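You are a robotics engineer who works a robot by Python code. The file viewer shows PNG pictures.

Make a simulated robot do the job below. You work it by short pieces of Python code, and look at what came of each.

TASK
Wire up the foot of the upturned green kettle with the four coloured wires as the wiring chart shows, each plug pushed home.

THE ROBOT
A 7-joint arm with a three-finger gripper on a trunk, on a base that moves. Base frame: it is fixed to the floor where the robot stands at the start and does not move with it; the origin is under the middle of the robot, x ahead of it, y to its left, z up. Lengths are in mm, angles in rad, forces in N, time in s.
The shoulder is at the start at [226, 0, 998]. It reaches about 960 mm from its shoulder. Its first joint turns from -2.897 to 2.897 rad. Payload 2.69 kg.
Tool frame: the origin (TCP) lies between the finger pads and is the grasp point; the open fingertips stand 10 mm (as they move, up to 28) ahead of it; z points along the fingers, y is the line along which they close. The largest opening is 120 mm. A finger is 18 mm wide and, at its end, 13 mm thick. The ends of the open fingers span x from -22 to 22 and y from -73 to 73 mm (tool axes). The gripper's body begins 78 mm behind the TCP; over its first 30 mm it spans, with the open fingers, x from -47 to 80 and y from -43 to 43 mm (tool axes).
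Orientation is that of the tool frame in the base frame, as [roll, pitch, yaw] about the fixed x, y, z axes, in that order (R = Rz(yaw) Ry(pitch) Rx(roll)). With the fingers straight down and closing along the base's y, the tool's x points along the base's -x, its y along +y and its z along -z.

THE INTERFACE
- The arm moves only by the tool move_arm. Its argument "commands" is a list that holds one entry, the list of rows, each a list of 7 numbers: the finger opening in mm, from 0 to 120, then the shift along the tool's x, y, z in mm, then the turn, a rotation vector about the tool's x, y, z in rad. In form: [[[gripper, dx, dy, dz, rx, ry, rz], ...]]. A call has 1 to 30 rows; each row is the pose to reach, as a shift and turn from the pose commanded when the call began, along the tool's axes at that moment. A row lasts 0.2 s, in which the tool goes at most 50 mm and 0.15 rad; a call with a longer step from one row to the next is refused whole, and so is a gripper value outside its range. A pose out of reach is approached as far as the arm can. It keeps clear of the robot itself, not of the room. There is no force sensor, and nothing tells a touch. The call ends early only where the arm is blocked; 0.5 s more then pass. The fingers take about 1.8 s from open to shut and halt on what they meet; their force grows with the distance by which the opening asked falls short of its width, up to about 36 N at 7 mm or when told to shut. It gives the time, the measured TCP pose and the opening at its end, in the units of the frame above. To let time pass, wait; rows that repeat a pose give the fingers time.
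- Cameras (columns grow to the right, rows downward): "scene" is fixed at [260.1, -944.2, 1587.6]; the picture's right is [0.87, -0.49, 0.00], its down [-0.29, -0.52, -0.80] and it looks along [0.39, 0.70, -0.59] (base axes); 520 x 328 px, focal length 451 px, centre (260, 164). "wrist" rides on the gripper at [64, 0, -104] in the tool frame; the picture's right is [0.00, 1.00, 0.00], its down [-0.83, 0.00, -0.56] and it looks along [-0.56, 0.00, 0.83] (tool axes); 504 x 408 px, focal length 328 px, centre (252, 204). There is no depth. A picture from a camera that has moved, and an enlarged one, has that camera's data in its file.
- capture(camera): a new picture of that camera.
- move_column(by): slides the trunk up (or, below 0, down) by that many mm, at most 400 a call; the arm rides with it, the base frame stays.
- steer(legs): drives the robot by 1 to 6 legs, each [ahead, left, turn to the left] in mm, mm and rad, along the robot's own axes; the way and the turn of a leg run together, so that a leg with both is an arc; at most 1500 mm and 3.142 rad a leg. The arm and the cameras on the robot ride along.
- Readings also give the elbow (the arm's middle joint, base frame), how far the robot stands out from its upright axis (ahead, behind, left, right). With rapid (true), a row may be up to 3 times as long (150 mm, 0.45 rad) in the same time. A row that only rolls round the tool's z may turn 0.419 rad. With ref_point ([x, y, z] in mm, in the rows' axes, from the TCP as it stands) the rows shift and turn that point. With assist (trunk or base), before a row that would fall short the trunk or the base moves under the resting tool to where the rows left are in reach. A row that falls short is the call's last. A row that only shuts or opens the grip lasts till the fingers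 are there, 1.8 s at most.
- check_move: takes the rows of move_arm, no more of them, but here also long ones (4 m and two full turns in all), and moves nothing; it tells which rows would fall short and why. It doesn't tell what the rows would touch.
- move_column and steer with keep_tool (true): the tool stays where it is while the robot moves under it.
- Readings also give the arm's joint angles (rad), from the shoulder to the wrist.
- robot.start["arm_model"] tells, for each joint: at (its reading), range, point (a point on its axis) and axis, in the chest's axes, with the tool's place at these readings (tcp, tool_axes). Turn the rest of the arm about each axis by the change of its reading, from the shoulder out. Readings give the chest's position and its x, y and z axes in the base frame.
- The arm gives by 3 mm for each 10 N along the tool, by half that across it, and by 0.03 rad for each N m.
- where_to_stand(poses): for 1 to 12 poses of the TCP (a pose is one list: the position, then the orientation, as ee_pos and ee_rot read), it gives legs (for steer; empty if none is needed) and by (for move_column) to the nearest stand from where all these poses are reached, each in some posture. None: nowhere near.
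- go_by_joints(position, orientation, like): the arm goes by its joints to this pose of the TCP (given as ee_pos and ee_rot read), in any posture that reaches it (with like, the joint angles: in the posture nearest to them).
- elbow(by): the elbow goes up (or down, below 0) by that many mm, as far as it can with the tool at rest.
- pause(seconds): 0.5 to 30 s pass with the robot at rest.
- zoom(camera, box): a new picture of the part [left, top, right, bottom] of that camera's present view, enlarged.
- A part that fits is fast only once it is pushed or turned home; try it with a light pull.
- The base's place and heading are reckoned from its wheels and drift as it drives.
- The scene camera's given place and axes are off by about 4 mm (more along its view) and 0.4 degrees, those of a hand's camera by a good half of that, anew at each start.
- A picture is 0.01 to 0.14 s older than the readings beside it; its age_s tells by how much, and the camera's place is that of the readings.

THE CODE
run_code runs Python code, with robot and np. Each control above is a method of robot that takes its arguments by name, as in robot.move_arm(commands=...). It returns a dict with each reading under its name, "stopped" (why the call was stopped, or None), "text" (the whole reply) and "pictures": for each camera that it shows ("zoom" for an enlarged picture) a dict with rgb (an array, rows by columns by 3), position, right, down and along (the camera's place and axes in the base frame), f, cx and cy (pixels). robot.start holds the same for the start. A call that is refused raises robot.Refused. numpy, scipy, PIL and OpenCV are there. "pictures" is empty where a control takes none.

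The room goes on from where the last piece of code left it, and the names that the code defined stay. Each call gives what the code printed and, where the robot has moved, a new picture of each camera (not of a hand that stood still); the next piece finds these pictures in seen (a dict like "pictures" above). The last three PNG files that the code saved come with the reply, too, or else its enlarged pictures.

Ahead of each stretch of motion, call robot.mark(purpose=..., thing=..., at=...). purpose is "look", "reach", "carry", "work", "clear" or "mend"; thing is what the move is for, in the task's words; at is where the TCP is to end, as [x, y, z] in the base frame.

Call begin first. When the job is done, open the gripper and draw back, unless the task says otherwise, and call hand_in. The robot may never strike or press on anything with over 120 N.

Request:
begin()

```text
The code runs in /workdir/runs/start0.
t: 0.0
ee_pos: [278.8, -413.1, 1139.7]
ee_rot: [-3.141, 0.0, 3.141]
gripper_width: 119.8
joint angles: [0.471, 2.131, 1.052, 1.56, 0.949, 2.009, 0.815]
elbow: [475.7, -160.3, 1204.6]
trunk travel left (down, up): [-575.0, 38.0]
robot x, y, heading: [2.4, -1.0, -0.001]
stands out: [549.0, 306.0, 306.0, 494.0]
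chest position: [125.7, -0.0, 998.1]
chest axes: [[1.0, 0.0, 0.0], [0.0, 1.0, 0.0], [0.0, 0.0, 1.0]]
at 0 s; pictures: scene, wrist
```

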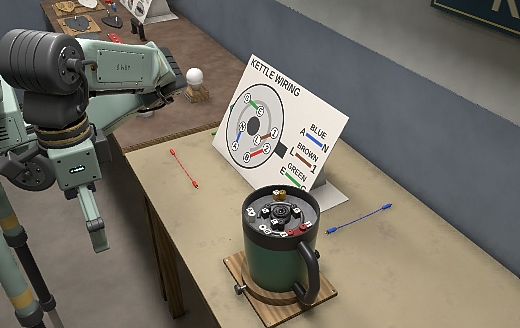

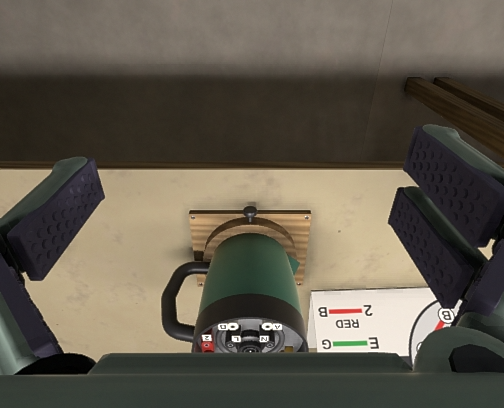

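```python
print(robot.start.keys())
print(robot.start['arm_model'])
for k,v in robot.start['pictures'].items():
    print(k,{a:b for a,b in v.items() if a!='rgb'})
z1=robot.zoom(camera='scene',box=[210,45,360,200])
z2=robot.zoom(camera='scene',box=[235,175,335,255])
z3=robot.zoom(camera='wrist',box=[180,280,320,360])
```

```text
dict_keys(['stopped', 'text', 't', 'ee_pos', 'ee_rot', 'gripper_width', 'joint angles', 'elbow', 'trunk travel left (down, up)', 'robot x, y, heading', 'stands out', 'chest position', 'chest axes', 'pictures', 'arm_model'])
{'at': [0.47124, 2.13017, 1.05261, 1.56102, 0.94998, 2.00957, 0.81472], 'range': [[-2.86234, 2.86234], [-1.15192, 2.16421], [-2.56563, 2.56563], [0.03491, 2.56563], [-2.86234, 2.86234], [-2.00713, 2.00713], [-3.00197, 3.00197]], 'point': [[100.0, 0.0, 100.0], [100.0, 0.0, 0.0], [181.6, -41.6, 57.3], [349.7, -161.6, 205.9], [305.0, -250.8, 273.4], [152.9, -412.0, 377.4], [152.9, -412.0, 307.4]], 'axis': [[0.0, 0.0, -1.0], [-0.454, -0.891, 0.0], [0.7552, -0.3848, 0.5307], [0.1859, -0.6506, -0.7363], [-0.6212, -0.6585, 0.4249], [0.7274, -0.6862, 0.0], [0.0, -0.0001, -1.0]], 'slides': [False, False, False, False, False, False, False], 'tcp': [152.9, -412.1, 142.0], 'tool_axes': [[-1.0, 0.0001, 0.0], [0.0001, 1.0, -0.0001], [0.0, -0.0001, -1.0]]}
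scene {'position': array([ 260.1, -944.2, 1587.6]), 'right': array([ 0.8723, -0.4889,  0.    ]), 'down': array([-0.2903, -0.5179, -0.8047]), 'along': array([ 0.3934,  0.702 , -0.5937]), 'f': 450.6, 'cx': 260.0, 'cy': 164.0, 'age_s': 0.074}
wrist {'position': array([ 214.9, -413.2, 1243.1]), 'right': array([-0.0062,  1.    , -0.0018]), 'down': array([0.8306, 0.0062, 0.5569]), 'along': array([ 0.5569,  0.0019, -0.8306]), 'f': 328.2, 'cx': 252.0, 'cy': 204.0, 'age_s': 0.02}
at 0 s; pictures: 002_zoom.png, 003_zoom.png, 004_zoom.png
```

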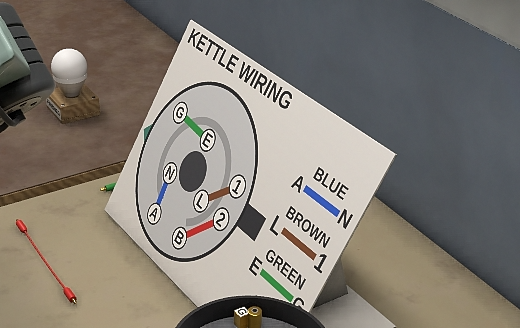

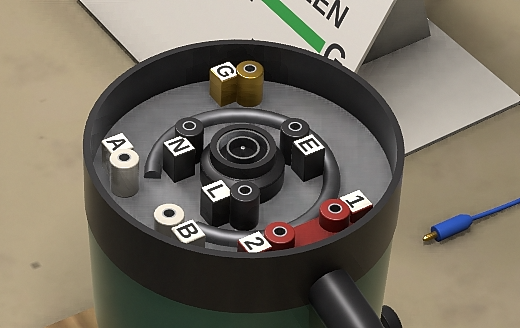

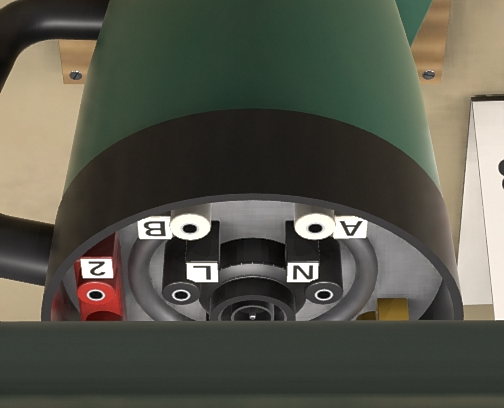

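```python
z1=robot.zoom(camera='scene',box=[130,110,260,210])
z2=robot.zoom(camera='scene',box=[300,170,420,260])
z3=robot.zoom(camera='scene',box=[200,160,460,328])
```

```text
at 0 s; pictures: 005_zoom.png, 006_zoom.png, 007_zoom.png
```

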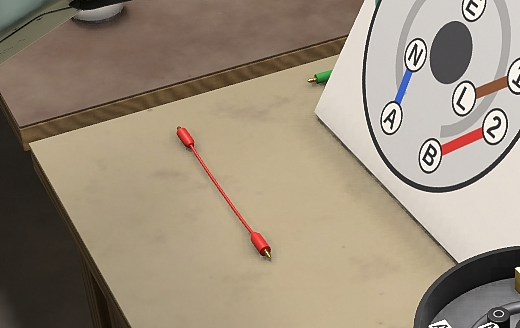

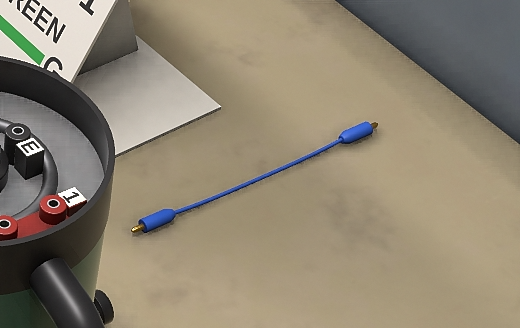

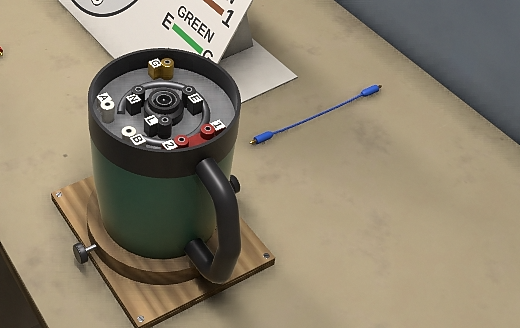

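```python
from scipy.spatial.transform import Rotation as Rot
from PIL import Image, ImageDraw
import cv2
np.set_printoptions(precision=2,suppress=True)
def ray(p,u,v):
    d=np.array(p['along'])+np.array(p['right'])*(u-p['cx'])/p['f']+np.array(p['down'])*(v-p['cy'])/p['f']
    return np.array(p['position'],float),d/np.linalg.norm(d)
def tri(*rs):
    A=np.zeros((3,3));b=np.zeros(3)
    for o,d in rs:
        M=np.eye(3)-np.outer(d,d);A+=M;b+=M@o
    x=np.linalg.solve(A,b)
    return x,[round(float(np.linalg.norm(np.cross(x-o,d))),2) for o,d in rs]
def onz(p,u,v,z):
    o,d=ray(p,u,v);return o+d*(z-o[2])/d[2]
def proj(p,X):
    r=np.array(X,float)-np.array(p['position'])
    z=r@np.array(p['along'])
    return np.array([p['cx']+p['f']*(r@np.array(p['right']))/z,p['cy']+p['f']*(r@np.array(p['down']))/z])
S0=robot.start['pictures']['scene'];W0=robot.start['pictures']['wrist']
zs=robot.zoom(camera='scene',box=[235,175,335,255])['pictures']['zoom']
zw=robot.zoom(camera='wrist',box=[180,280,320,360])['pictures']['zoom']
print({a:b for a,b in zs.items() if a!='rgb'})
for n,a,b in [('A',(124,157.5),(316,228)),('B',(169.5,213),(190,228)),('L',(245,190),(180,294)),('N',(189,125.5),(324,294)),('2',(281,231.5),(95,294)),('c',(242,147),(252,316))]:
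    print(n,tri(ray(zs,*a),ray(zw,*b)))
# base board corners
print(tri(ray(S0,223,259),ray(W0,311,210.5)))
print(tri(ray(S0,267,327),ray(W0,190,210.5)))
```

```text
{'position': array([ 260.1, -944.2, 1587.6]), 'right': array([ 0.87, -0.49,  0.  ]), 'down': array([-0.29, -0.52, -0.8 ]), 'along': array([ 0.39,  0.7 , -0.59]), 'f': 1847.4, 'cx': 157.5, 'cy': -45.1, 'age_s': 0.074}
A (array([ 551.6 , -390.99, 1005.74]), [4.1, 4.1])
B (array([ 552.05, -432.26, 1005.6 ]), [4.0, 4.0])
L (array([ 588.8 , -436.53, 1005.67]), [4.23, 4.23])
N (array([ 588.66, -386.82, 1005.59]), [4.37, 4.37])
2 (array([ 589.26, -465.97, 1005.32]), [4.0, 4.0])
c (array([ 602.6 , -411.55, 1005.31]), [4.49, 4.49])
(array([ 514.94, -316.64,  823.65]), [6.59, 6.59])
(array([ 516.71, -508.18,  821.08]), [5.15, 5.15])
at 0 s; pictures: 008_zoom.png, 009_zoom.png
```

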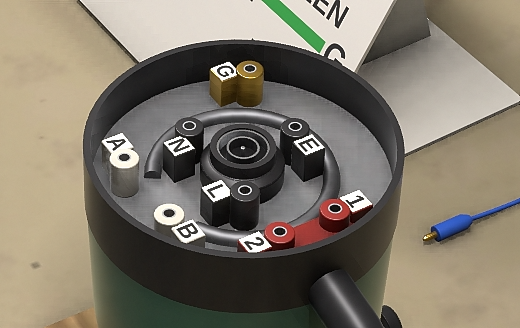

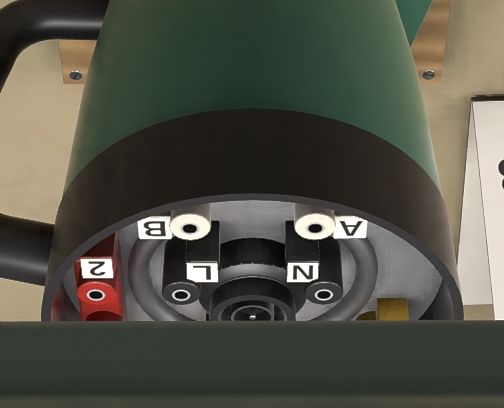

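```python
def zz(cam,box): return robot.zoom(camera=cam,box=box)['pictures']['zoom']
zr=zz('scene',[150,140,220,195]); zb=zz('scene',[315,195,400,245]); zg=zz('scene',[195,115,235,145])
for n,uv in dict(red_a=(170,149),red_b=(197,188),blue_a=(326,234),blue_b=(392,205),green=(209,134),tab_corner=(124,153),tab_near=(220,327),chartL=(211,144),chart_foot=(348,199),chart_foot2=(318,213),tab_far=(340,135),tab_far2=(519,262),tab_left=(218,126),tab_r=(519,327)).items():
    print(n,onz(S0,*uv,810))
for n,uv in dict(edge1=(130,168),edge2=(380,167),chartTL=(311,291),chartB=(430,288)).items():
    print(n,onz(W0,*uv,810))
for n,uv in dict(G=(249.5,68),E=(295,126),one=(334,208),two=(281,231.5),L=(245,190),N=(189,125.5),A=(124,157.5),B=(169.5,213),c=(242,147)).items():
    print(n,onz(zs,*uv,1005.5))
```

```text
red_a [573.98 176.28 810.  ]
red_b [572.79 -36.86 810.  ]
blue_a [ 775.18 -349.2   810.  ]
blue_b [ 985.93 -347.63  810.  ]
green [712.15 195.75 810.  ]
tab_corner [445.96 223.72 810.  ]
tab_near [ 445.5  -453.75  810.  ]
chartL [694.1  140.23 810.  ]
chart_foot [ 901.43 -273.15  810.  ]
chart_foot2 [ 801.3  -278.99  810.  ]
tab_far [1073.63  -13.61  810.  ]
tab_far2 [1101.37 -632.29  810.  ]
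tab_left [757.82 225.88 810.  ]
tab_r [ 954.19 -738.86  810.  ]
edge1 [ 442.43 -593.29  810.  ]
edge2 [ 438.14 -223.7   810.  ]
chartTL [ 706.73 -297.01  810.  ]
chartB [696.45 -70.11 810.  ]
G [ 639.5 -359.4 1005.5]
E [ 635.93 -406.16 1005.5 ]
one [ 621.43 -461.01 1005.5 ]
two [ 592.85 -461.87 1005.5 ]
L [ 592.73 -431.65 1005.5 ]
N [ 592.51 -381.42 1005.5 ]
A [ 555.22 -385.9  1005.5 ]
B [ 555.64 -427.77 1005.5 ]
c [ 606.51 -406.43 1005.5 ]
at 0 s; pictures: 010_zoom.png, 011_zoom.png, 012_zoom.png
```

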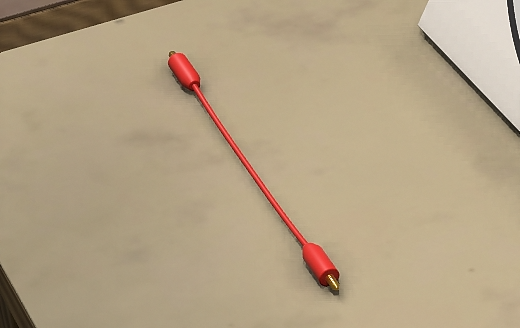

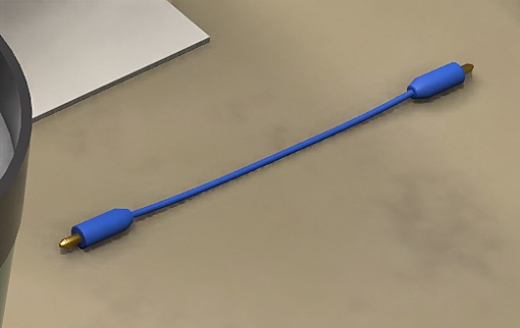

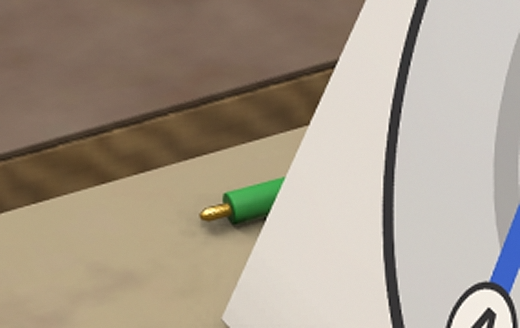

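```python
def big(p,name,s=2):
    Image.fromarray(p['rgb']).resize((p['rgb'].shape[1]*s,p['rgb'].shape[0]*s),Image.LANCZOS).save(name)
a=zz('scene',[238,180,325,240]);big(a,'a.png')
b=zz('scene',[40,140,150,260]);big(b,'b.png')
c=zz('wrist',[370,110,504,330]);big(c,'c.png')
zs2=a
```

```text
at 0 s; pictures: a.png, b.png, c.png
```

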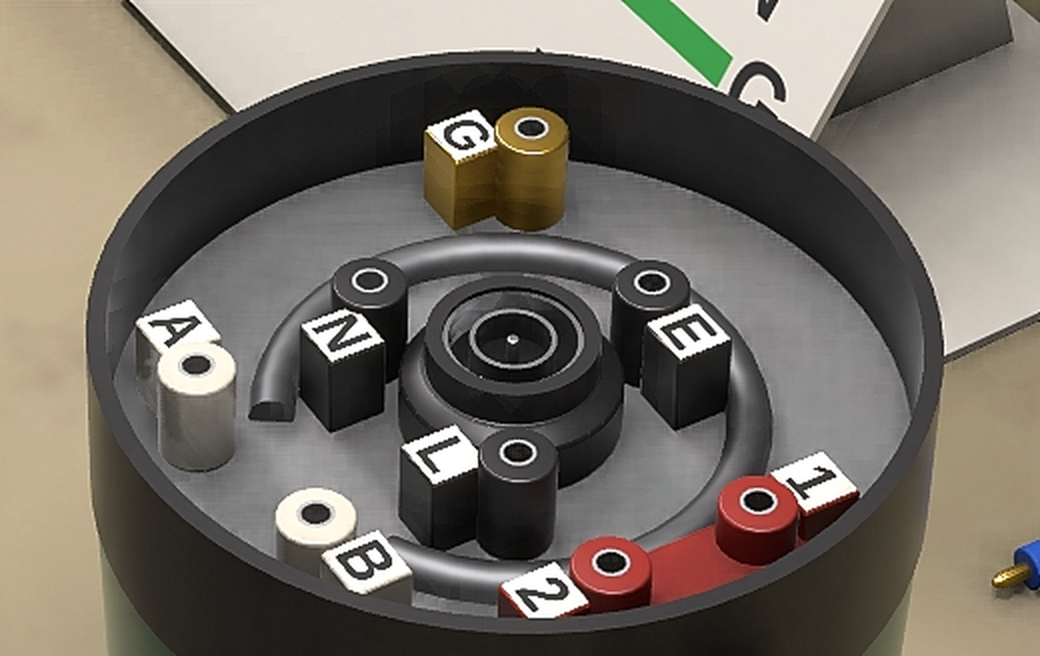

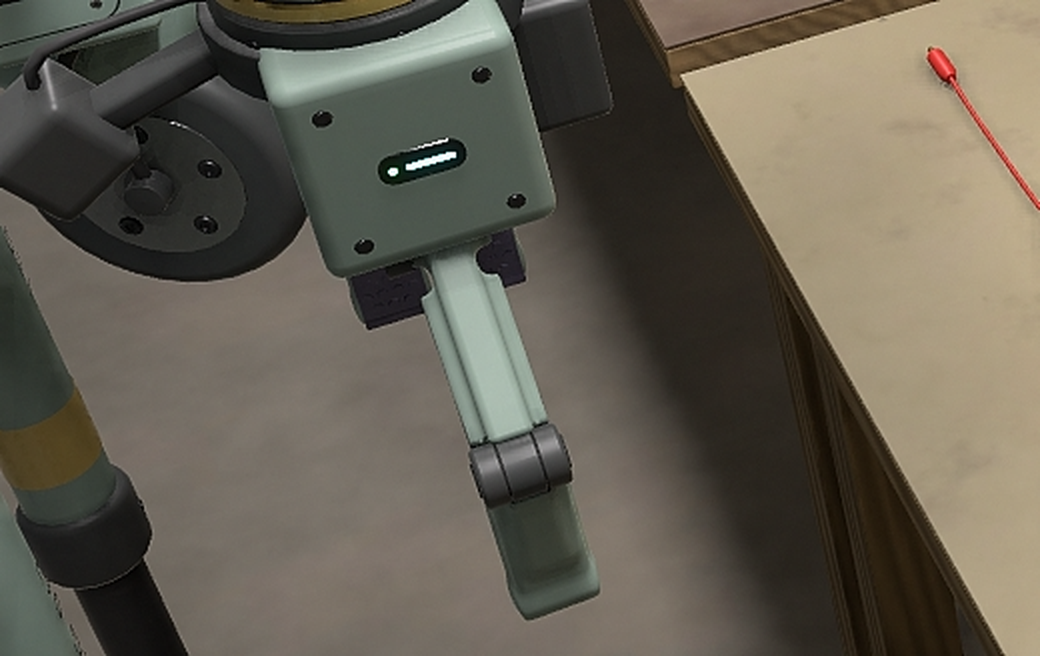

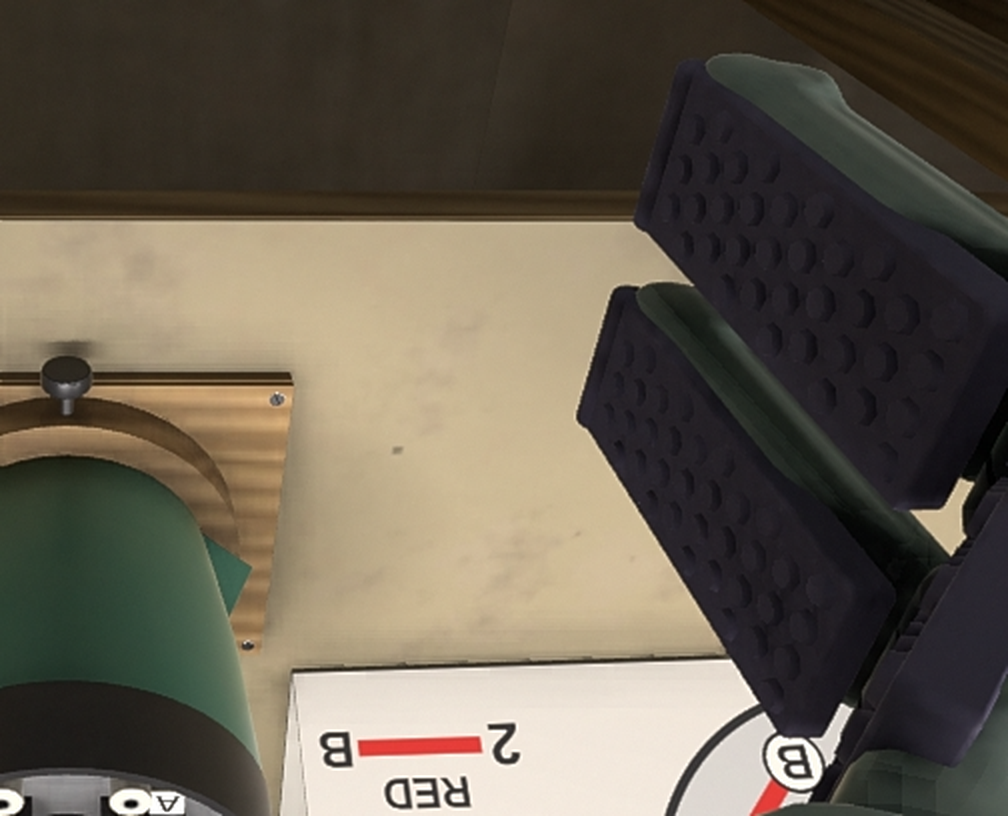

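```python
from scipy.optimize import least_squares
sock_px=dict(G=(531,127.5),E=(653,282),one=(758,500.5),two=(611,561),L=(518.5,452),N=(368.5,279.5),A=(196.5,365),B=(315.5,513.5),c=(512.5,339))
SK0={k:onz(zs2,u/2,v/2,1005.5) for k,(u,v) in sock_px.items()}
for k in SK0: print(k,SK0[k],SK0[k]-SK0['c'],np.linalg.norm(SK0[k]-SK0['c']))
print((SK0['N']+SK0['L']+SK0['E'])/3)
rim=[(515,49),(86,320),(944,345),(530,634),(200,140),(830,140),(200,528),(850,520)]
for z in (1000,1005.5,1010,1015):
    P=np.array([onz(zs2,u/2,v/2,z) for u,v in rim])
    r=least_squares(lambda q:np.hypot(P[:,0]-q[0],P[:,1]-q[1])-q[2],[600,-400,78])
    print(z,r.x,r.fun)
# post dia and height
print(np.linalg.norm(onz(zs2,158/2,368/2,1005.5)-onz(zs2,235/2,368/2,1005.5)))
print(np.linalg.norm(onz(zs2,184/2,365/2,1005.5)-onz(zs2,209/2,365/2,1005.5)))
# blue plug
for n,uv in dict(tip=(59,246),face=(76,237),sh=(122,220),neck=(133,214),neck2=(411,94),sh2=(419,90),face2=(459,74),tip2=(472,66),w1=(95,217),w2=(103,240)).items():
    print(n,onz(zb,*uv,816))
```

```text
G [ 639.47 -359.68 1005.5 ] [32.86 47.32  0.  ] 57.611322808856094
E [ 636.03 -406.44 1005.5 ] [29.42  0.56  0.  ] 29.4252974770776
one [ 621.7  -461.31 1005.5 ] [ 15.09 -54.31   0.  ] 56.36710661341398
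two [ 592.56 -461.29 1005.5 ] [-14.05 -54.29   0.  ] 56.073197901658006
L [ 592.74 -431.68 1005.5 ] [-13.87 -24.68   0.  ] 28.305538378022444
N [ 592.49 -381.28 1005.5 ] [-14.12  25.72   0.  ] 29.344233279805803
A [ 555.38 -385.91 1005.5 ] [-51.23  21.09   0.  ] 55.401234946057095
B [ 555.39 -427.69 1005.5 ] [-51.22 -20.69   0.  ] 55.23773438010436
c [ 606.61 -407.   1005.5 ] [0. 0. 0.] 0.0
[ 607.09 -406.47 1005.5 ]
1000 [ 613.19 -397.61   75.78] [-0.13  0.22 -0.46  1.14 -1.03  1.58  0.23 -1.55]
1005.5 [ 609.89 -402.73   75.07] [-0.13  0.22 -0.46  1.13 -1.02  1.56  0.23 -1.54]
1010 [ 607.18 -406.91   74.49] [-0.13  0.22 -0.45  1.12 -1.01  1.55  0.22 -1.53]
1015 [ 604.18 -411.56   73.85] [-0.12  0.22 -0.45  1.11 -1.    1.54  0.22 -1.51]
13.332361227876444
4.331799405363791
tip [ 769.56 -350.62  816.  ]
face [ 778.26 -349.87  816.  ]
sh [ 799.65 -351.11  816.  ]
neck [ 805.46 -350.54  816.  ]
neck2 [ 949.14 -350.32  816.  ]
sh2 [ 953.73 -350.06  816.  ]
face2 [ 975.16 -350.62  816.  ]
tip2 [ 983.42 -349.47  816.  ]
w1 [ 791.36 -344.55  816.  ]
w2 [ 786.49 -356.37  816.  ]
at 0 s; pictures: none, as the robot has not moved
```

```python
AM=robot.start['arm_model']
Q0=np.array(AM['at']);PT=np.array(AM['point']);AX=np.array(AM['axis']);AX/=np.linalg.norm(AX,axis=1)[:,None];RNG=np.array(AM['range'])
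TCP0=np.array(AM['tcp']);RT0=np.array(AM['tool_axes']).T
def fk(q,full=False):
    R=np.eye(3);t=np.zeros(3);pts=[];axs=[]
    for i in range(7):
        pts.append(R@PT[i]+t);axs.append(R@AX[i])
        Ri=Rot.from_rotvec(AX[i]*(q[i]-Q0[i])).as_matrix()
        t=t+R@(PT[i]-Ri@PT[i]);R=R@Ri
    if full: return R@TCP0+t,R@RT0,np.array(pts),np.array(axs)
    return R@TCP0+t,R@RT0
def ik(p,R,q,chest=np.array([125.7,0,998.1]),Rc=np.eye(3),it=60,center=0.0):
    p=Rc.T@(np.array(p)-chest);R=Rc.T@R;q=np.array(q,float)
    for k in range(it):
        pp,RR,pts,axs=fk(q,True)
        e=np.r_[(p-pp)/300,Rot.from_matrix(R@RR.T).as_rotvec()]
        J=np.vstack([np.cross(axs,pp-pts).T/300,axs.T])
        if np.linalg.norm(e)<1e-4 and (center==0 or k>15): break
        Ji=J.T@np.linalg.inv(J@J.T+1e-3*np.eye(6))
        dq=Ji@e
        if center and k<it-10:
            m=RNG.mean(1);h=(RNG[:,1]-RNG[:,0])/2
            dq+=(np.eye(7)-np.linalg.pinv(J)@J)@(-center*((q-m)/h)**5)
        n=np.abs(dq).max()
        if n>0.3:dq*=0.3/n
        q=np.clip(q+dq,RNG[:,0],RNG[:,1])
    return q,np.linalg.norm(e)
def Rof(r): return Rot.from_euler('xyz',r).as_matrix()
def eul(R): return Rot.from_matrix(R).as_euler('xyz')
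def toolR(head,down,roll=0):
    """head: heading (deg) of the side the camera is on when the tool is vertical / where tool z points when level; down: 0 level, 90 straight down; camera on top"""
    h=np.radians(head);d=np.radians(down)
    f=np.array([np.cos(h),np.sin(h),0]);up=np.array([0,0,1.])
    z=f*np.cos(d)-up*np.sin(d);x=f*np.sin(d)+up*np.cos(d)
    R=np.c_[x,np.cross(z,x),z]
    return R@Rot.from_rotvec([0,0,np.radians(roll)]).as_matrix()
print(toolR(180,90),Rof(robot.start['ee_rot']))
print(fk(np.zeros(7),True))
for n,p,R in [('green',[740,196,838],toolR(0,90)),('G-35',[620,-346,1032],toolR(-35,3)),('G-90',[640,-336,1032],toolR(-90,3)),('red',[573,0,838],toolR(90,90)),('red2',[573,140,838],toolR(-90,90)),('blue',[800,-350,838],toolR(0,90))]:
    r=robot.where_to_stand(poses=[list(p)+list(eul(R))]);print(n,r['text'])
```

```text
[[-1.  0. -0.]
 [ 0.  1.  0.]
 [ 0.  0. -1.]] [[-1.  0. -0.]
 [ 0.  1. -0.]
 [ 0. -0. -1.]]
(array([ 100.05,   -0.07, -955.42]), array([[-1., -0.,  0.],
       [-0.,  1., -0.],
       [-0., -0., -1.]]), array([[ 100.  ,    0.  ,  100.  ],
       [ 100.  ,    0.  ,    0.  ],
       [  99.96,   -0.02, -108.04],
       [ 135.25,    0.07, -360.02],
       [  99.99,    0.05, -475.21],
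       [ 100.03,    0.05, -720.02],
       [ 100.04,    0.04, -790.02]]), array([[ 0.,  0., -1.],
       [-0., -1.,  0.],
       [ 0.,  0., -1.],
       [-0., -1.,  0.],
       [ 0., -0., -1.],
       [-0., -1.,  0.],
       [ 0., -0., -1.]]))
green legs: []
by: 0.0
G-35 legs: []
by: 0.0
G-90 legs: []
by: 0.0
red legs: []
by: 0.0
red2 legs: []
by: 0.0
blue legs: [[75.0, -75.0, 0.0]]
by: 0.0
at 0 s; pictures: scene, wrist
```

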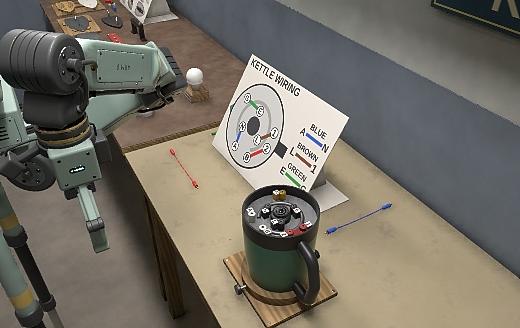

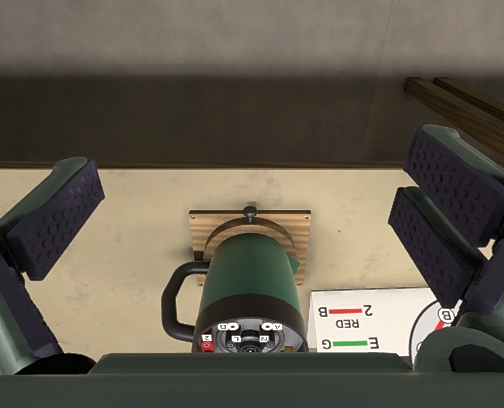

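```python
def ony(p,u,v,y):
    o,d=ray(p,u,v);return o+d*(y-o[1])/d[1]
print(ony(S0,252,53,140),ony(S0,349,118,-290))
for n,uv in dict(tip=(199,215),face=(229,208),body=(280,195)).items(): print(n,onz(zg,*uv,816))
for n,uv in dict(tip=(336,292),face=(330,279),neck=(305,244),neck2=(195,88),tip2=(171,52)).items(): print(n,onz(zr,*uv,816))
rng=np.random.default_rng(0)
def sols(p,R,chest=np.array([125.7,0,998.1]),Rc=np.eye(3),n=40):
    out=[]
    for i in range(n):
        q,e=ik(p,R,RNG[:,0]+rng.random(7)*(RNG[:,1]-RNG[:,0]),chest,Rc,it=80,center=0.3)
        if e<1e-3:
            if all(np.abs(q-o).max()>0.35 for o in out): out.append(q)
    out.sort(key=lambda q:-np.min(np.minimum(q-RNG[:,0],RNG[:,1]-q)))
    for q in out[:6]:
        print('  ',q,'margin %.2f'%np.min(np.minimum(q-RNG[:,0],RNG[:,1]-q)),'elbow',Rc@fk(q,True)[2][3]+chest)
    return out
for n,p,R in [('green',[740,196,838],toolR(0,90)),('green up',[700,196,1000],toolR(0,90)),('G-35',[620,-346,1032],toolR(-35,3)),('G-35 45',[620,-346,1032],toolR(-35,45)),('G-60',[628,-340,1032],toolR(-60,3))]:
    print(n);sols(p,R)
```

```text
[ 841.38  140.   1076.1 ] [ 851.71 -290.   1079.24]
tip [708.22 182.73 816.  ]
face [717.35 181.91 816.  ]
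body [733.2  181.06 816.  ]
tip [570.51 -48.61 816.  ]
face [571.75 -38.74 816.  ]
neck [571.63  -9.56 816.  ]
neck2 [571.64 133.03 816.  ]
tip2 [572.25 168.94 816.  ]
green
   [ 0.44  1.72 -1.52  1.59 -1.42  1.61  1.16] margin 0.39 elbow [ 562.99 -118.86 1052.54]
   [-1.17  1.71  1.52  1.59  1.43  1.62 -0.43] margin 0.39 elbow [ 398.55  313.28 1051.4 ]
   [ 0.43  1.67 -1.47  1.59  1.67 -1.67 -1.98] margin 0.34 elbow [ 565.41 -118.61 1035.31]
   [-1.16  1.69  1.5   1.59 -1.69 -1.64  2.71] margin 0.29 elbow [ 399.45  314.07 1043.17]
green up
   [-1.24  1.96  1.34  1.54  1.17  1.79 -0.4 ] margin 0.20 elbow [ 365.97  300.02 1143.62]
   [ 0.45  1.94 -1.32  1.54 -1.19  1.81  1.19] margin 0.20 elbow [ 539.86 -113.21 1137.18]
   [ 0.44  1.93 -1.31  1.54  1.93 -1.83 -1.95] margin 0.18 elbow [ 542.2  -112.78 1132.15]
   [-1.21  1.89  1.27  1.54 -1.89 -1.87  2.72] margin 0.14 elbow [ 375.4   306.02 1119.76]
G-35
   [ 1.98  1.27 -1.29  2.49  0.29 -1.15 -2.05] margin 0.07 elbow [ 118.08 -331.17  900.11]
   [ 2.06  1.62 -1.42  2.49  0.24 -1.06 -1.66] margin 0.07 elbow [  87.73 -333.57 1021.55]
   [-0.39  1.35  1.33  2.49 -0.14 -1.5   1.9 ] margin 0.07 elbow [565.67 102.5  928.99]
   [-1.28 -0.98  2.01  2.49  0.3  -1.24 -2.36] margin 0.07 elbow [ 167.38 -303.73  810.47]
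   [ 1.93  1.11 -1.21  2.49 -2.84  1.2   0.93] margin 0.02 elbow [ 142.12 -319.21  849.86]
   [-1.33 -0.89  2.07  2.5  -2.84  1.27  0.68] margin 0.02 elbow [ 187.1  -290.31  785.75]
G-35 45
   [ 1.81  1.67 -1.04  2.13  1.3  -1.5  -2.22] margin 0.44 elbow [ 169.54 -353.37 1051.3 ]
   [ 1.81  1.67 -1.04  2.13 -1.84  1.49  0.92] margin 0.44 elbow [ 169.35 -353.29 1051.65]
   [-0.34  1.79  1.11  2.13  1.87  1.56 -1.19] margin 0.37 elbow [ 563.98   86.   1093.14]
   [-0.35  1.81  1.12  2.13 -1.28 -1.54  1.94] margin 0.35 elbow [ 561.76   88.24 1098.78]
G-60
   [ 1.47  0.98 -1.12  2.42 -0.25 -1.79 -2.29] margin 0.14 elbow [ 289.62 -303.03  811.16]
   [ 0.12  0.53  0.35  2.42  2.5   1.35 -0.02] margin 0.14 elbow [434.59 -36.51 705.03]
   [-0.78  1.77  1.49  2.42 -0.14 -0.59  1.47] margin 0.14 elbow [ 499.63  223.94 1073.44]
   [-0.73  1.42  1.35  2.42 -0.47 -0.7   2.04] margin 0.14 elbow [514.27 212.94 950.75]
   [-0.57  0.98  1.12  2.42  2.48  0.96 -0.56] margin 0.14 elbow [501.7  139.06 810.09]
   [ 2.58 -0.97 -2.03  2.42  2.48  0.96 -0.56] margin 0.14 elbow [501.2  137.34 808.11]
at 0 s; pictures: none, as the robot has not moved
```

```python
from scipy.spatial.transform import Slerp
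ST=dict(p=np.array(robot.start['ee_pos'],float),R=Rof(robot.start['ee_rot']),g=120.0,last=robot.start)
LOG=[]
def plan(wps,blend=0.6,v=225,w=0.70,start=None):
    """wps: dicts with p,R,g (each optional), v (mm/s), w, hold (s)"""
    s=start or ST
    p,R,g=s['p'].copy(),s['R'].copy(),s['g']
    dt=0.01;P=[p];Qs=[Rot.from_matrix(R).as_quat()];G=[g]
    for wp in wps:
        p2=np.array(wp.get('p',p),float);R2=wp.get('R',R);g2=wp.get('g',g)
        rv=Rot.from_matrix(R.T@R2).as_rotvec()
        T=max(np.linalg.norm(p2-p)/wp.get('v',v),np.linalg.norm(rv)/wp.get('w',w),wp.get('T',0),dt)
        n=int(np.ceil(T/dt));f=np.arange(1,n+1)/n
        qs=(Rot.from_matrix(R)*Rot.from_rotvec(np.outer(f,rv))).as_quat()
        for k in range(n):
            q=qs[k]*(1 if qs[k]@Qs[-1]>0 else -1)
            P.append(p+(p2-p)*f[k]);Qs.append(q);G.append(g+(g2-g)*f[k])
        p,R,g=p2,R2,g2
    X=np.c_[np.array(P),np.array(Qs),np.array(G)]
    m=max(1,int(blend/dt))
    X=np.vstack([np.repeat(X[:1],m-1,0),X,np.repeat(X[-1:],m-1,0)])
    X=np.array([np.convolve(X[:,j],np.ones(m)/m,'valid') for j in range(8)]).T
    N=max(1,int(np.ceil((len(X)-1)*dt/0.2-1e-6)))
    idx=np.arange(1,N+1)/N*(len(X)-1)
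    Y=np.array([np.interp(idx,np.arange(len(X)),X[:,j]) for j in range(8)]).T
    return [(y[:3],Rot.from_quat(y[3:7]).as_matrix(),float(np.clip(y[7],0,120))) for y in Y]
def rows_of(tr,p0,R0):
    return [[round(g,2)]+[float(x) for x in R0.T@(p-p0)]+[float(x) for x in Rot.from_matrix(R0.T@R).as_rotvec()] for p,R,g in tr]
def report(r):
    ST['last']=r
    pm=np.array(r['ee_pos']);Rm=Rof(r['ee_rot'])
    print('t',r['t'],'pos',pm,'err',pm-ST['p'],'rot err(deg)',np.degrees(Rot.from_matrix(Rm@ST['R'].T).as_rotvec()),'grip',r['gripper_width'],'stopped',r['stopped'])
    print('   q',r['joint angles'],'elbow',r['elbow'],'chest',r['chest position'])
def run(tr,**kw):
    for i in range(0,len(tr),30):
        ch=tr[i:i+30]
        r=robot.move_arm(commands=[rows_of(ch,ST['p'],ST['R'])],**kw)
        ST['p'],ST['R'],ST['g']=ch[-1][0].copy(),ch[-1][1].copy(),ch[-1][2]
        report(r);LOG.append(r)
        if r['stopped'] or np.linalg.norm(np.array(r['ee_pos'])-ST['p'])>6:
            print('!!',r['text']);break
    return r
def go(wps,blend=0.6,v=225,w=0.70,**kw):
    tr=plan(wps,blend,v,w);print('rows',len(tr));return run(tr,**kw)
def chk(poses):
    r=robot.check_move(commands=[rows_of([(np.array(p,float),R,ST['g']) for p,R in poses],ST['p'],ST['R'])]);print(r['text']);return r
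pre=[([400,-200,1100],toolR(-120,90)),([560,50,1050],toolR(-60,90)),([720,182,950],toolR(0,90)),([733,182,838],toolR(0,90)),([690,150,1020],toolR(0,90))]
for h in (-35,-60,-75,-90):
    print(h);chk(pre+[([600,-100,1150],toolR(h/2,50)),([630,-300,1100],toolR(h,4)),([630,-340,1032],toolR(h,4))])
```

```text
-35
would fall short: row 3, 4, 5, 6 (row 3: joint 6, 7 at its end (1 is at the shoulder); short by 111.0 mm and 2.513 rad; another posture of the arm reaches the last pose; with assist the robot looks for a place from which the rows are in reach)
-60
would fall short: row 3, 4, 5, 6 (row 3: joint 6, 7 at its end (1 is at the shoulder); short by 111.0 mm and 2.513 rad; another posture of the arm reaches the last pose; with assist the robot looks for a place from which the rows are in reach)
-75
would fall short: row 3, 4, 5, 6 (row 3: joint 6, 7 at its end (1 is at the shoulder); short by 111.0 mm and 2.513 rad; another posture of the arm reaches the last pose; with assist the robot looks for a place from which the rows are in reach)
-90
would fall short: row 3, 4, 5, 6 (row 3: joint 6, 7 at its end (1 is at the shoulder); short by 111.0 mm and 2.513 rad; another posture of the arm reaches the last pose; with assist the robot looks for a place from which the rows are in reach)
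at 0 s; pictures: scene, wrist
```

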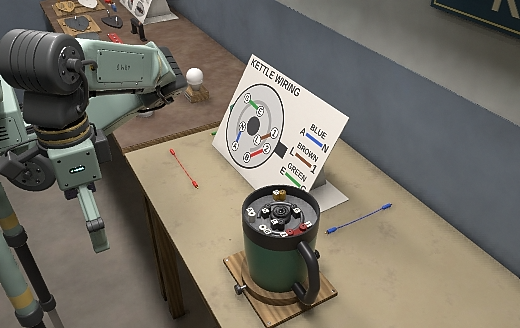

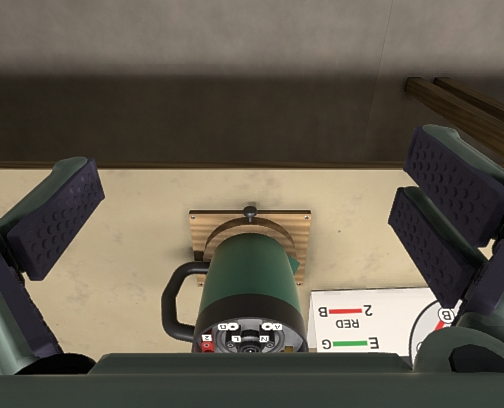

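```python
def rows_of(tr,p0,R0):
    out=[];prev=np.zeros(3)
    for p,R,g in tr:
        rv=Rot.from_matrix(R0.T@R).as_rotvec();n=np.linalg.norm(rv)
        if n>1e-6:
            alt=rv*(n-2*np.pi)/n
            if np.linalg.norm(alt-prev)<np.linalg.norm(rv-prev): rv=alt
        prev=rv
        out.append([round(g,2)]+[float(x) for x in R0.T@(p-p0)]+[float(x) for x in rv])
    return out
def chktr(wps):
    tr=plan(wps,blend=0.01);k=int(np.ceil(len(tr)/30));tr2=tr[::-1][::k][::-1]
    r=robot.check_move(commands=[rows_of(tr2,ST['p'],ST['R'])]);print(len(tr2),r['text']);return tr2
W=lambda p=None,R=None,g=None,**k:{**{a:b for a,b in dict(p=p,R=R,g=g).items() if b is not None},**k}
prew=[W(p,R) for p,R in pre]
for h in (-35,-60,-75,-90):
    print(h);chktr(prew+[W([600,-100,1150],toolR(h/2,50)),W([630,-300,1100],toolR(h,4)),W([630,-340,1032],toolR(h,4))])
```

```text
-35
22 every row is in reach
-60
23 every row is in reach
-75
23 every row is in reach
-90
24 every row is in reach
at 0 s; pictures: scene, wrist
```

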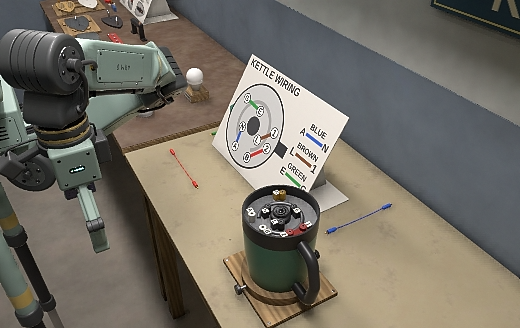

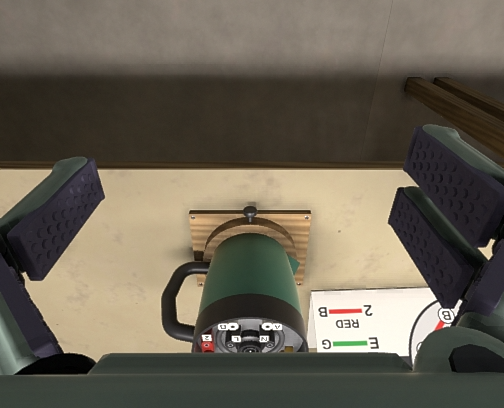

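```python
robot.mark(purpose='reach',thing='green wire',at=[733,182,838])
r=go([W([500,-100,1080],toolR(-90,90),70),W([700,180,955],toolR(0,90),30)])
```

```text
rows 26
t 5.8 pos [698.1 179.5 954.9] err [-1.9 -0.5 -0.1] rot err(deg) [0.03 0.   0.06] grip 29.6 stopped None
   q [-1.236, 1.855, 1.339, 1.649, 1.262, 1.772, -0.482] elbow [372.8, 314.0, 1107.8] chest [126.1, -0.7, 999.0]
at 6 s; pictures: scene, wrist
```

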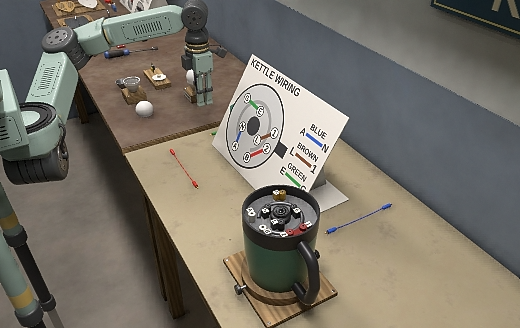

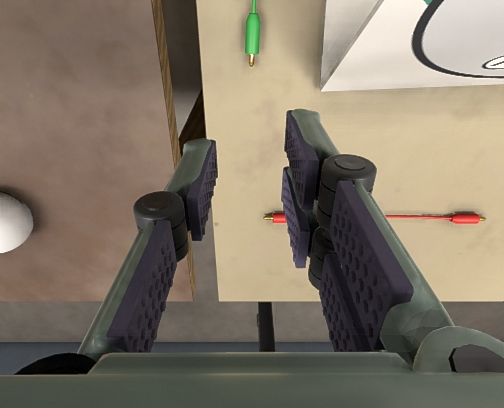

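```python
W1=seen['wrist'];print({a:b for a,b in W1.items() if a!='rgb'})
w1g=zz('wrist',[210,5,294,73]);big(w1g,'a.png')
w1f=zz('wrist',[130,95,380,297]);big(w1f,'b.png')
s1=zz('scene',[160,55,260,155]);big(s1,'c.png')
```

```text
{'position': array([ 761.6,  181.1, 1056.7]), 'right': array([ 0.01, -1.  , -0.  ]), 'down': array([-0.83, -0.01,  0.56]), 'along': array([-0.56, -0.  , -0.83]), 'f': 328.2, 'cx': 252.0, 'cy': 204.0, 'age_s': 0.046}
at 6 s; pictures: a.png, b.png, c.png
```

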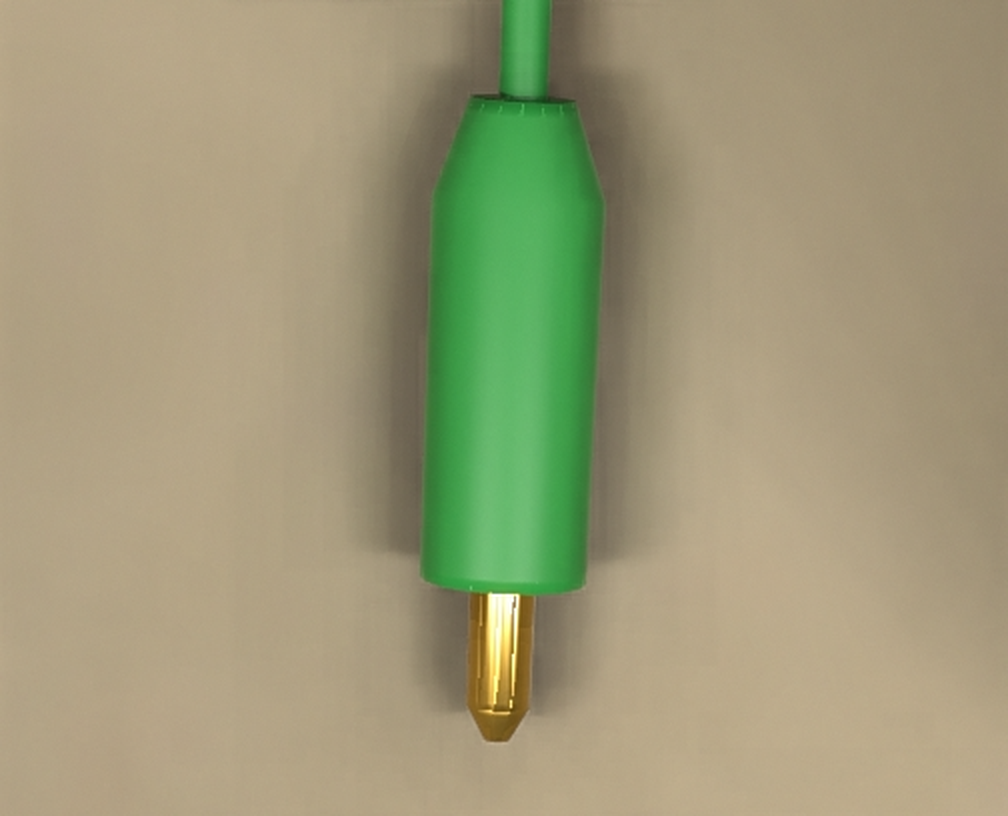

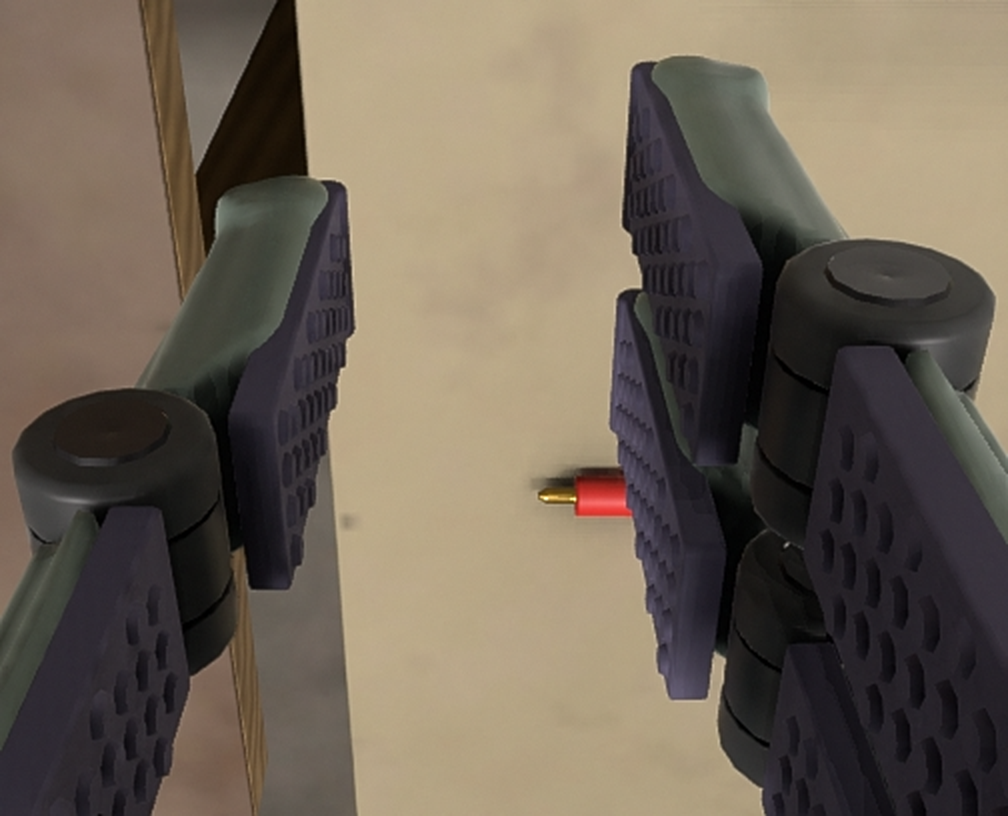

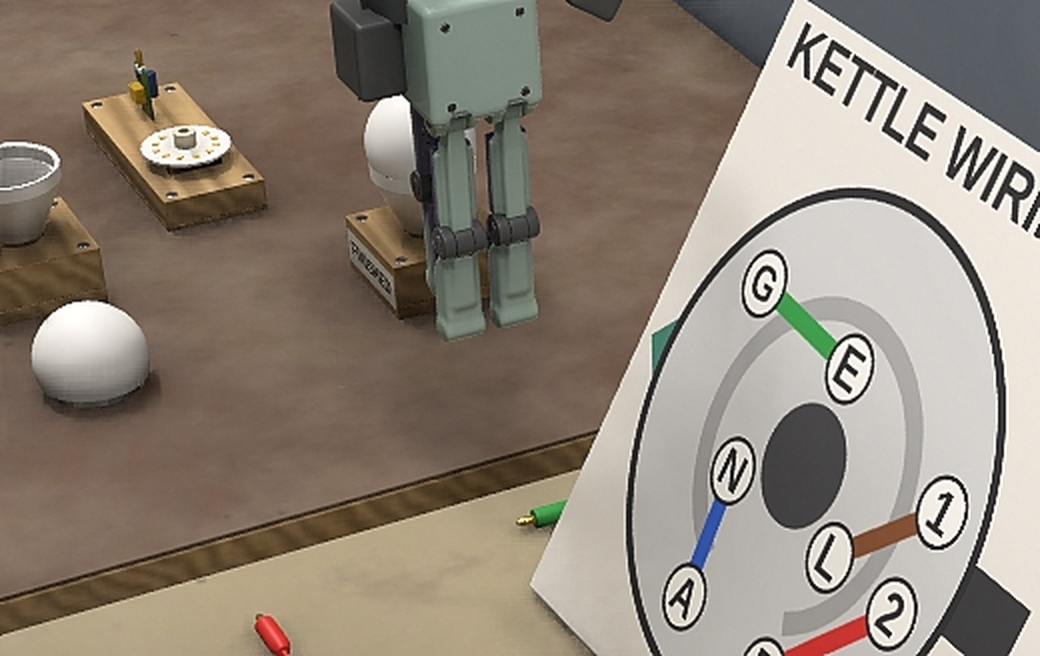

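```python
OBS=[] # (cam, viewkey, pic, pid, u, v, sigma_px)
def slim(p): return {a:(np.array(b,float) if a in('position','right','down','along') else b) for a,b in p.items() if a!='rgb'}
def add(cam,view,p,pid,u,v,s=2,sig=1.0): OBS.append((cam,view,slim(p),pid,u/s,v/s,sig))
for k,(u,v) in sock_px.items(): add('s','S',zs2,k,u,v,2,0.7)
for n,b in [('A',(316,228)),('B',(190,228)),('L',(180,294)),('N',(324,294)),('two',(95,294)),('c',(252,316))]: add('w','W0',zw,n,*b,1,1.0)
add('s','S',zg,'gtip',200,215,1,3);add('w','W1',w1g,'gtip',497,741,2,1.5)
add('s','S',zr,'rtip1',336,292,1,2);add('s','S',zr,'rtip2',171,52,1,2.5)
w1r=zz('wrist',[420,185,504,253]);big(w1r,'a.png')
w1c=zz('wrist',[290,40,374,108]);big(w1c,'b.png')
add('w','W1',w1f,'rtip2',537,495,2,1)
add('s','S',s1,'chartBL',531,584,2,1.5)
def tool_of(r): return np.array(r['ee_pos'],float),Rof(r['ee_rot'])
pm,Rm=tool_of(ST['last'])
def intool(p,u,v,pm,Rm,y):
    o,d=ray(p,u,v);o=Rm.T@(o-pm);d=Rm.T@d;return o+d*(y-o[1])/d[1]
print(Rm.T@(W1['position']-pm),Rm.T@W1['along'],Rm.T@W1['right'])
for uv,y in [((345,185),-14.8),((354,332),-14.8),((632,66),14.8),((622,225),14.8),((617,293),14.8),((611,430),14.8)]:
    print(intool(w1f,uv[0]/2,uv[1]/2,pm,Rm,y))
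```

```text
[  63.5   -1.6 -101.8] [-0.56  0.    0.83] [0.01 1.   0.  ]
[ 15.12 -14.8   12.12]
[ -0.42 -14.8   12.35]
[14.48 14.8  48.51]
[-5.12 14.8  47.94]
[-14.79  14.8   48.51]
[-33.24  14.8   44.8 ]
at 6 s; pictures: a.png, b.png
```

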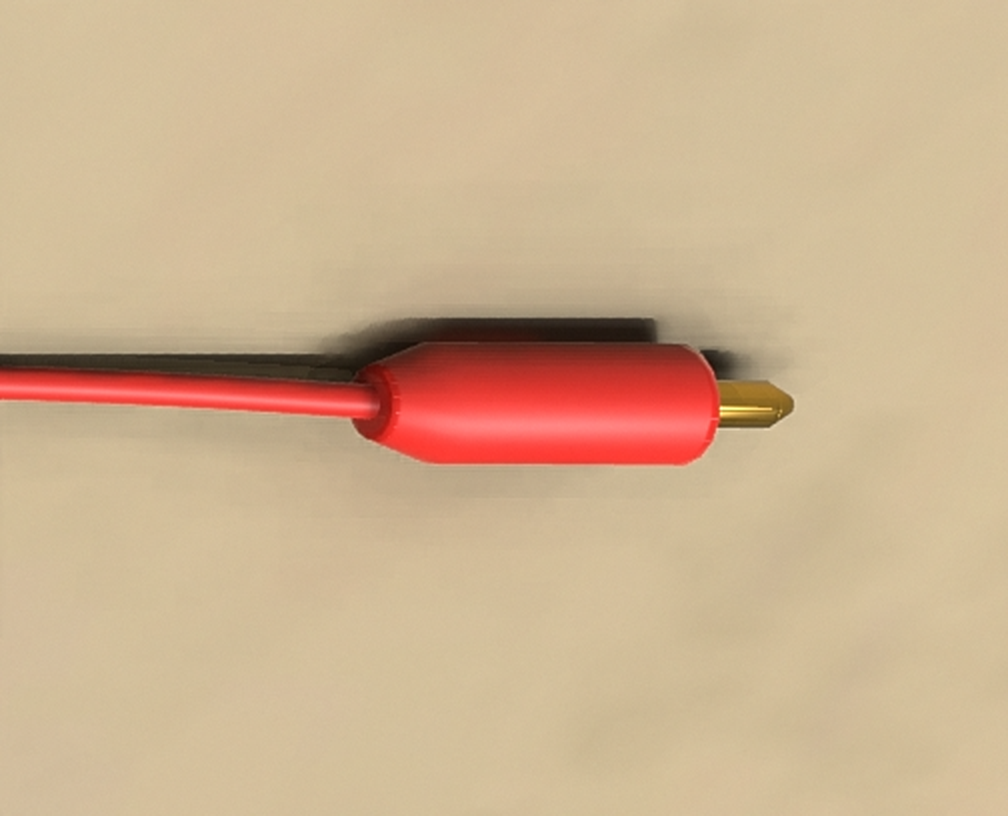

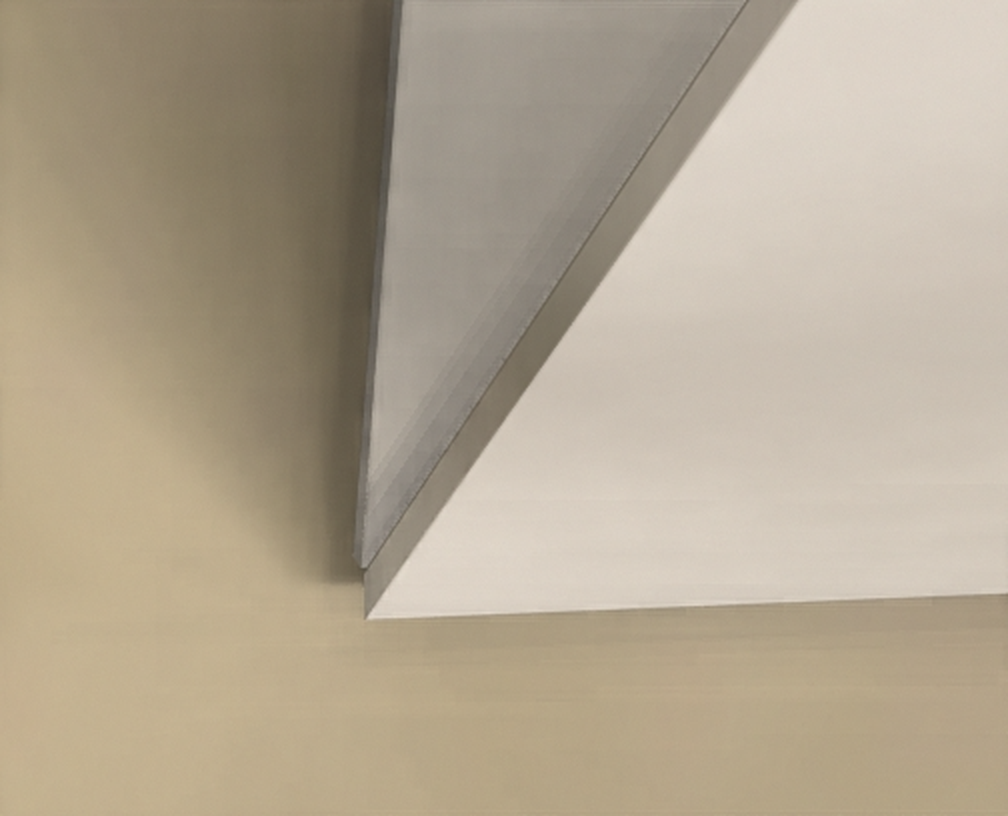

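```python
add('w','W1',w1r,'rtip1',792,404,2,2);add('w','W1',w1c,'chartBL',366,619,2,1)
VIEW={'W0':dict(meas=tool_of(robot.start),cam=slim(W0)),'W1':dict(meas=tool_of(ST['last']),cam=slim(W1))}
ang=np.arctan2(0.5569,0.8306)
RC0=np.c_[[0,1,0],[-np.cos(ang),0,-np.sin(ang)],[-np.sin(ang),0,np.cos(ang)]];PC0=np.array([64,0,-104.])
def camR(p): 
    M=np.c_[p['right'],p['down'],p['along']];U,_,Vt=np.linalg.svd(M);return U@Vt
for k,v in VIEW.items():
    pm_,Rm_=v['meas'];print(k,Rm_.T@(v['cam']['position']-pm_),np.degrees(Rot.from_matrix(RC0.T@Rm_.T@camR(v['cam'])).as_rotvec()))
print(W1['right'].tolist(),ST['last']['ee_rot'])
w1t=zz('wrist',[270,100,354,168]);big(w1t,'a.png')
w1u=zz('wrist',[170,125,254,193]);big(w1u,'b.png')
w1v=zz('wrist',[260,155,344,223]);big(w1v,'c.png')
```

```text
W0 [  63.9   -0.2 -103.4] [-0.    0.16 -0.36]
W1 [  63.5   -1.6 -101.8] [-0.05  0.2  -0.3 ]
[0.0073, -1.0, -0.0006] [-3.141, 0.0, 0.001]
at 6 s; pictures: a.png, b.png, c.png
```

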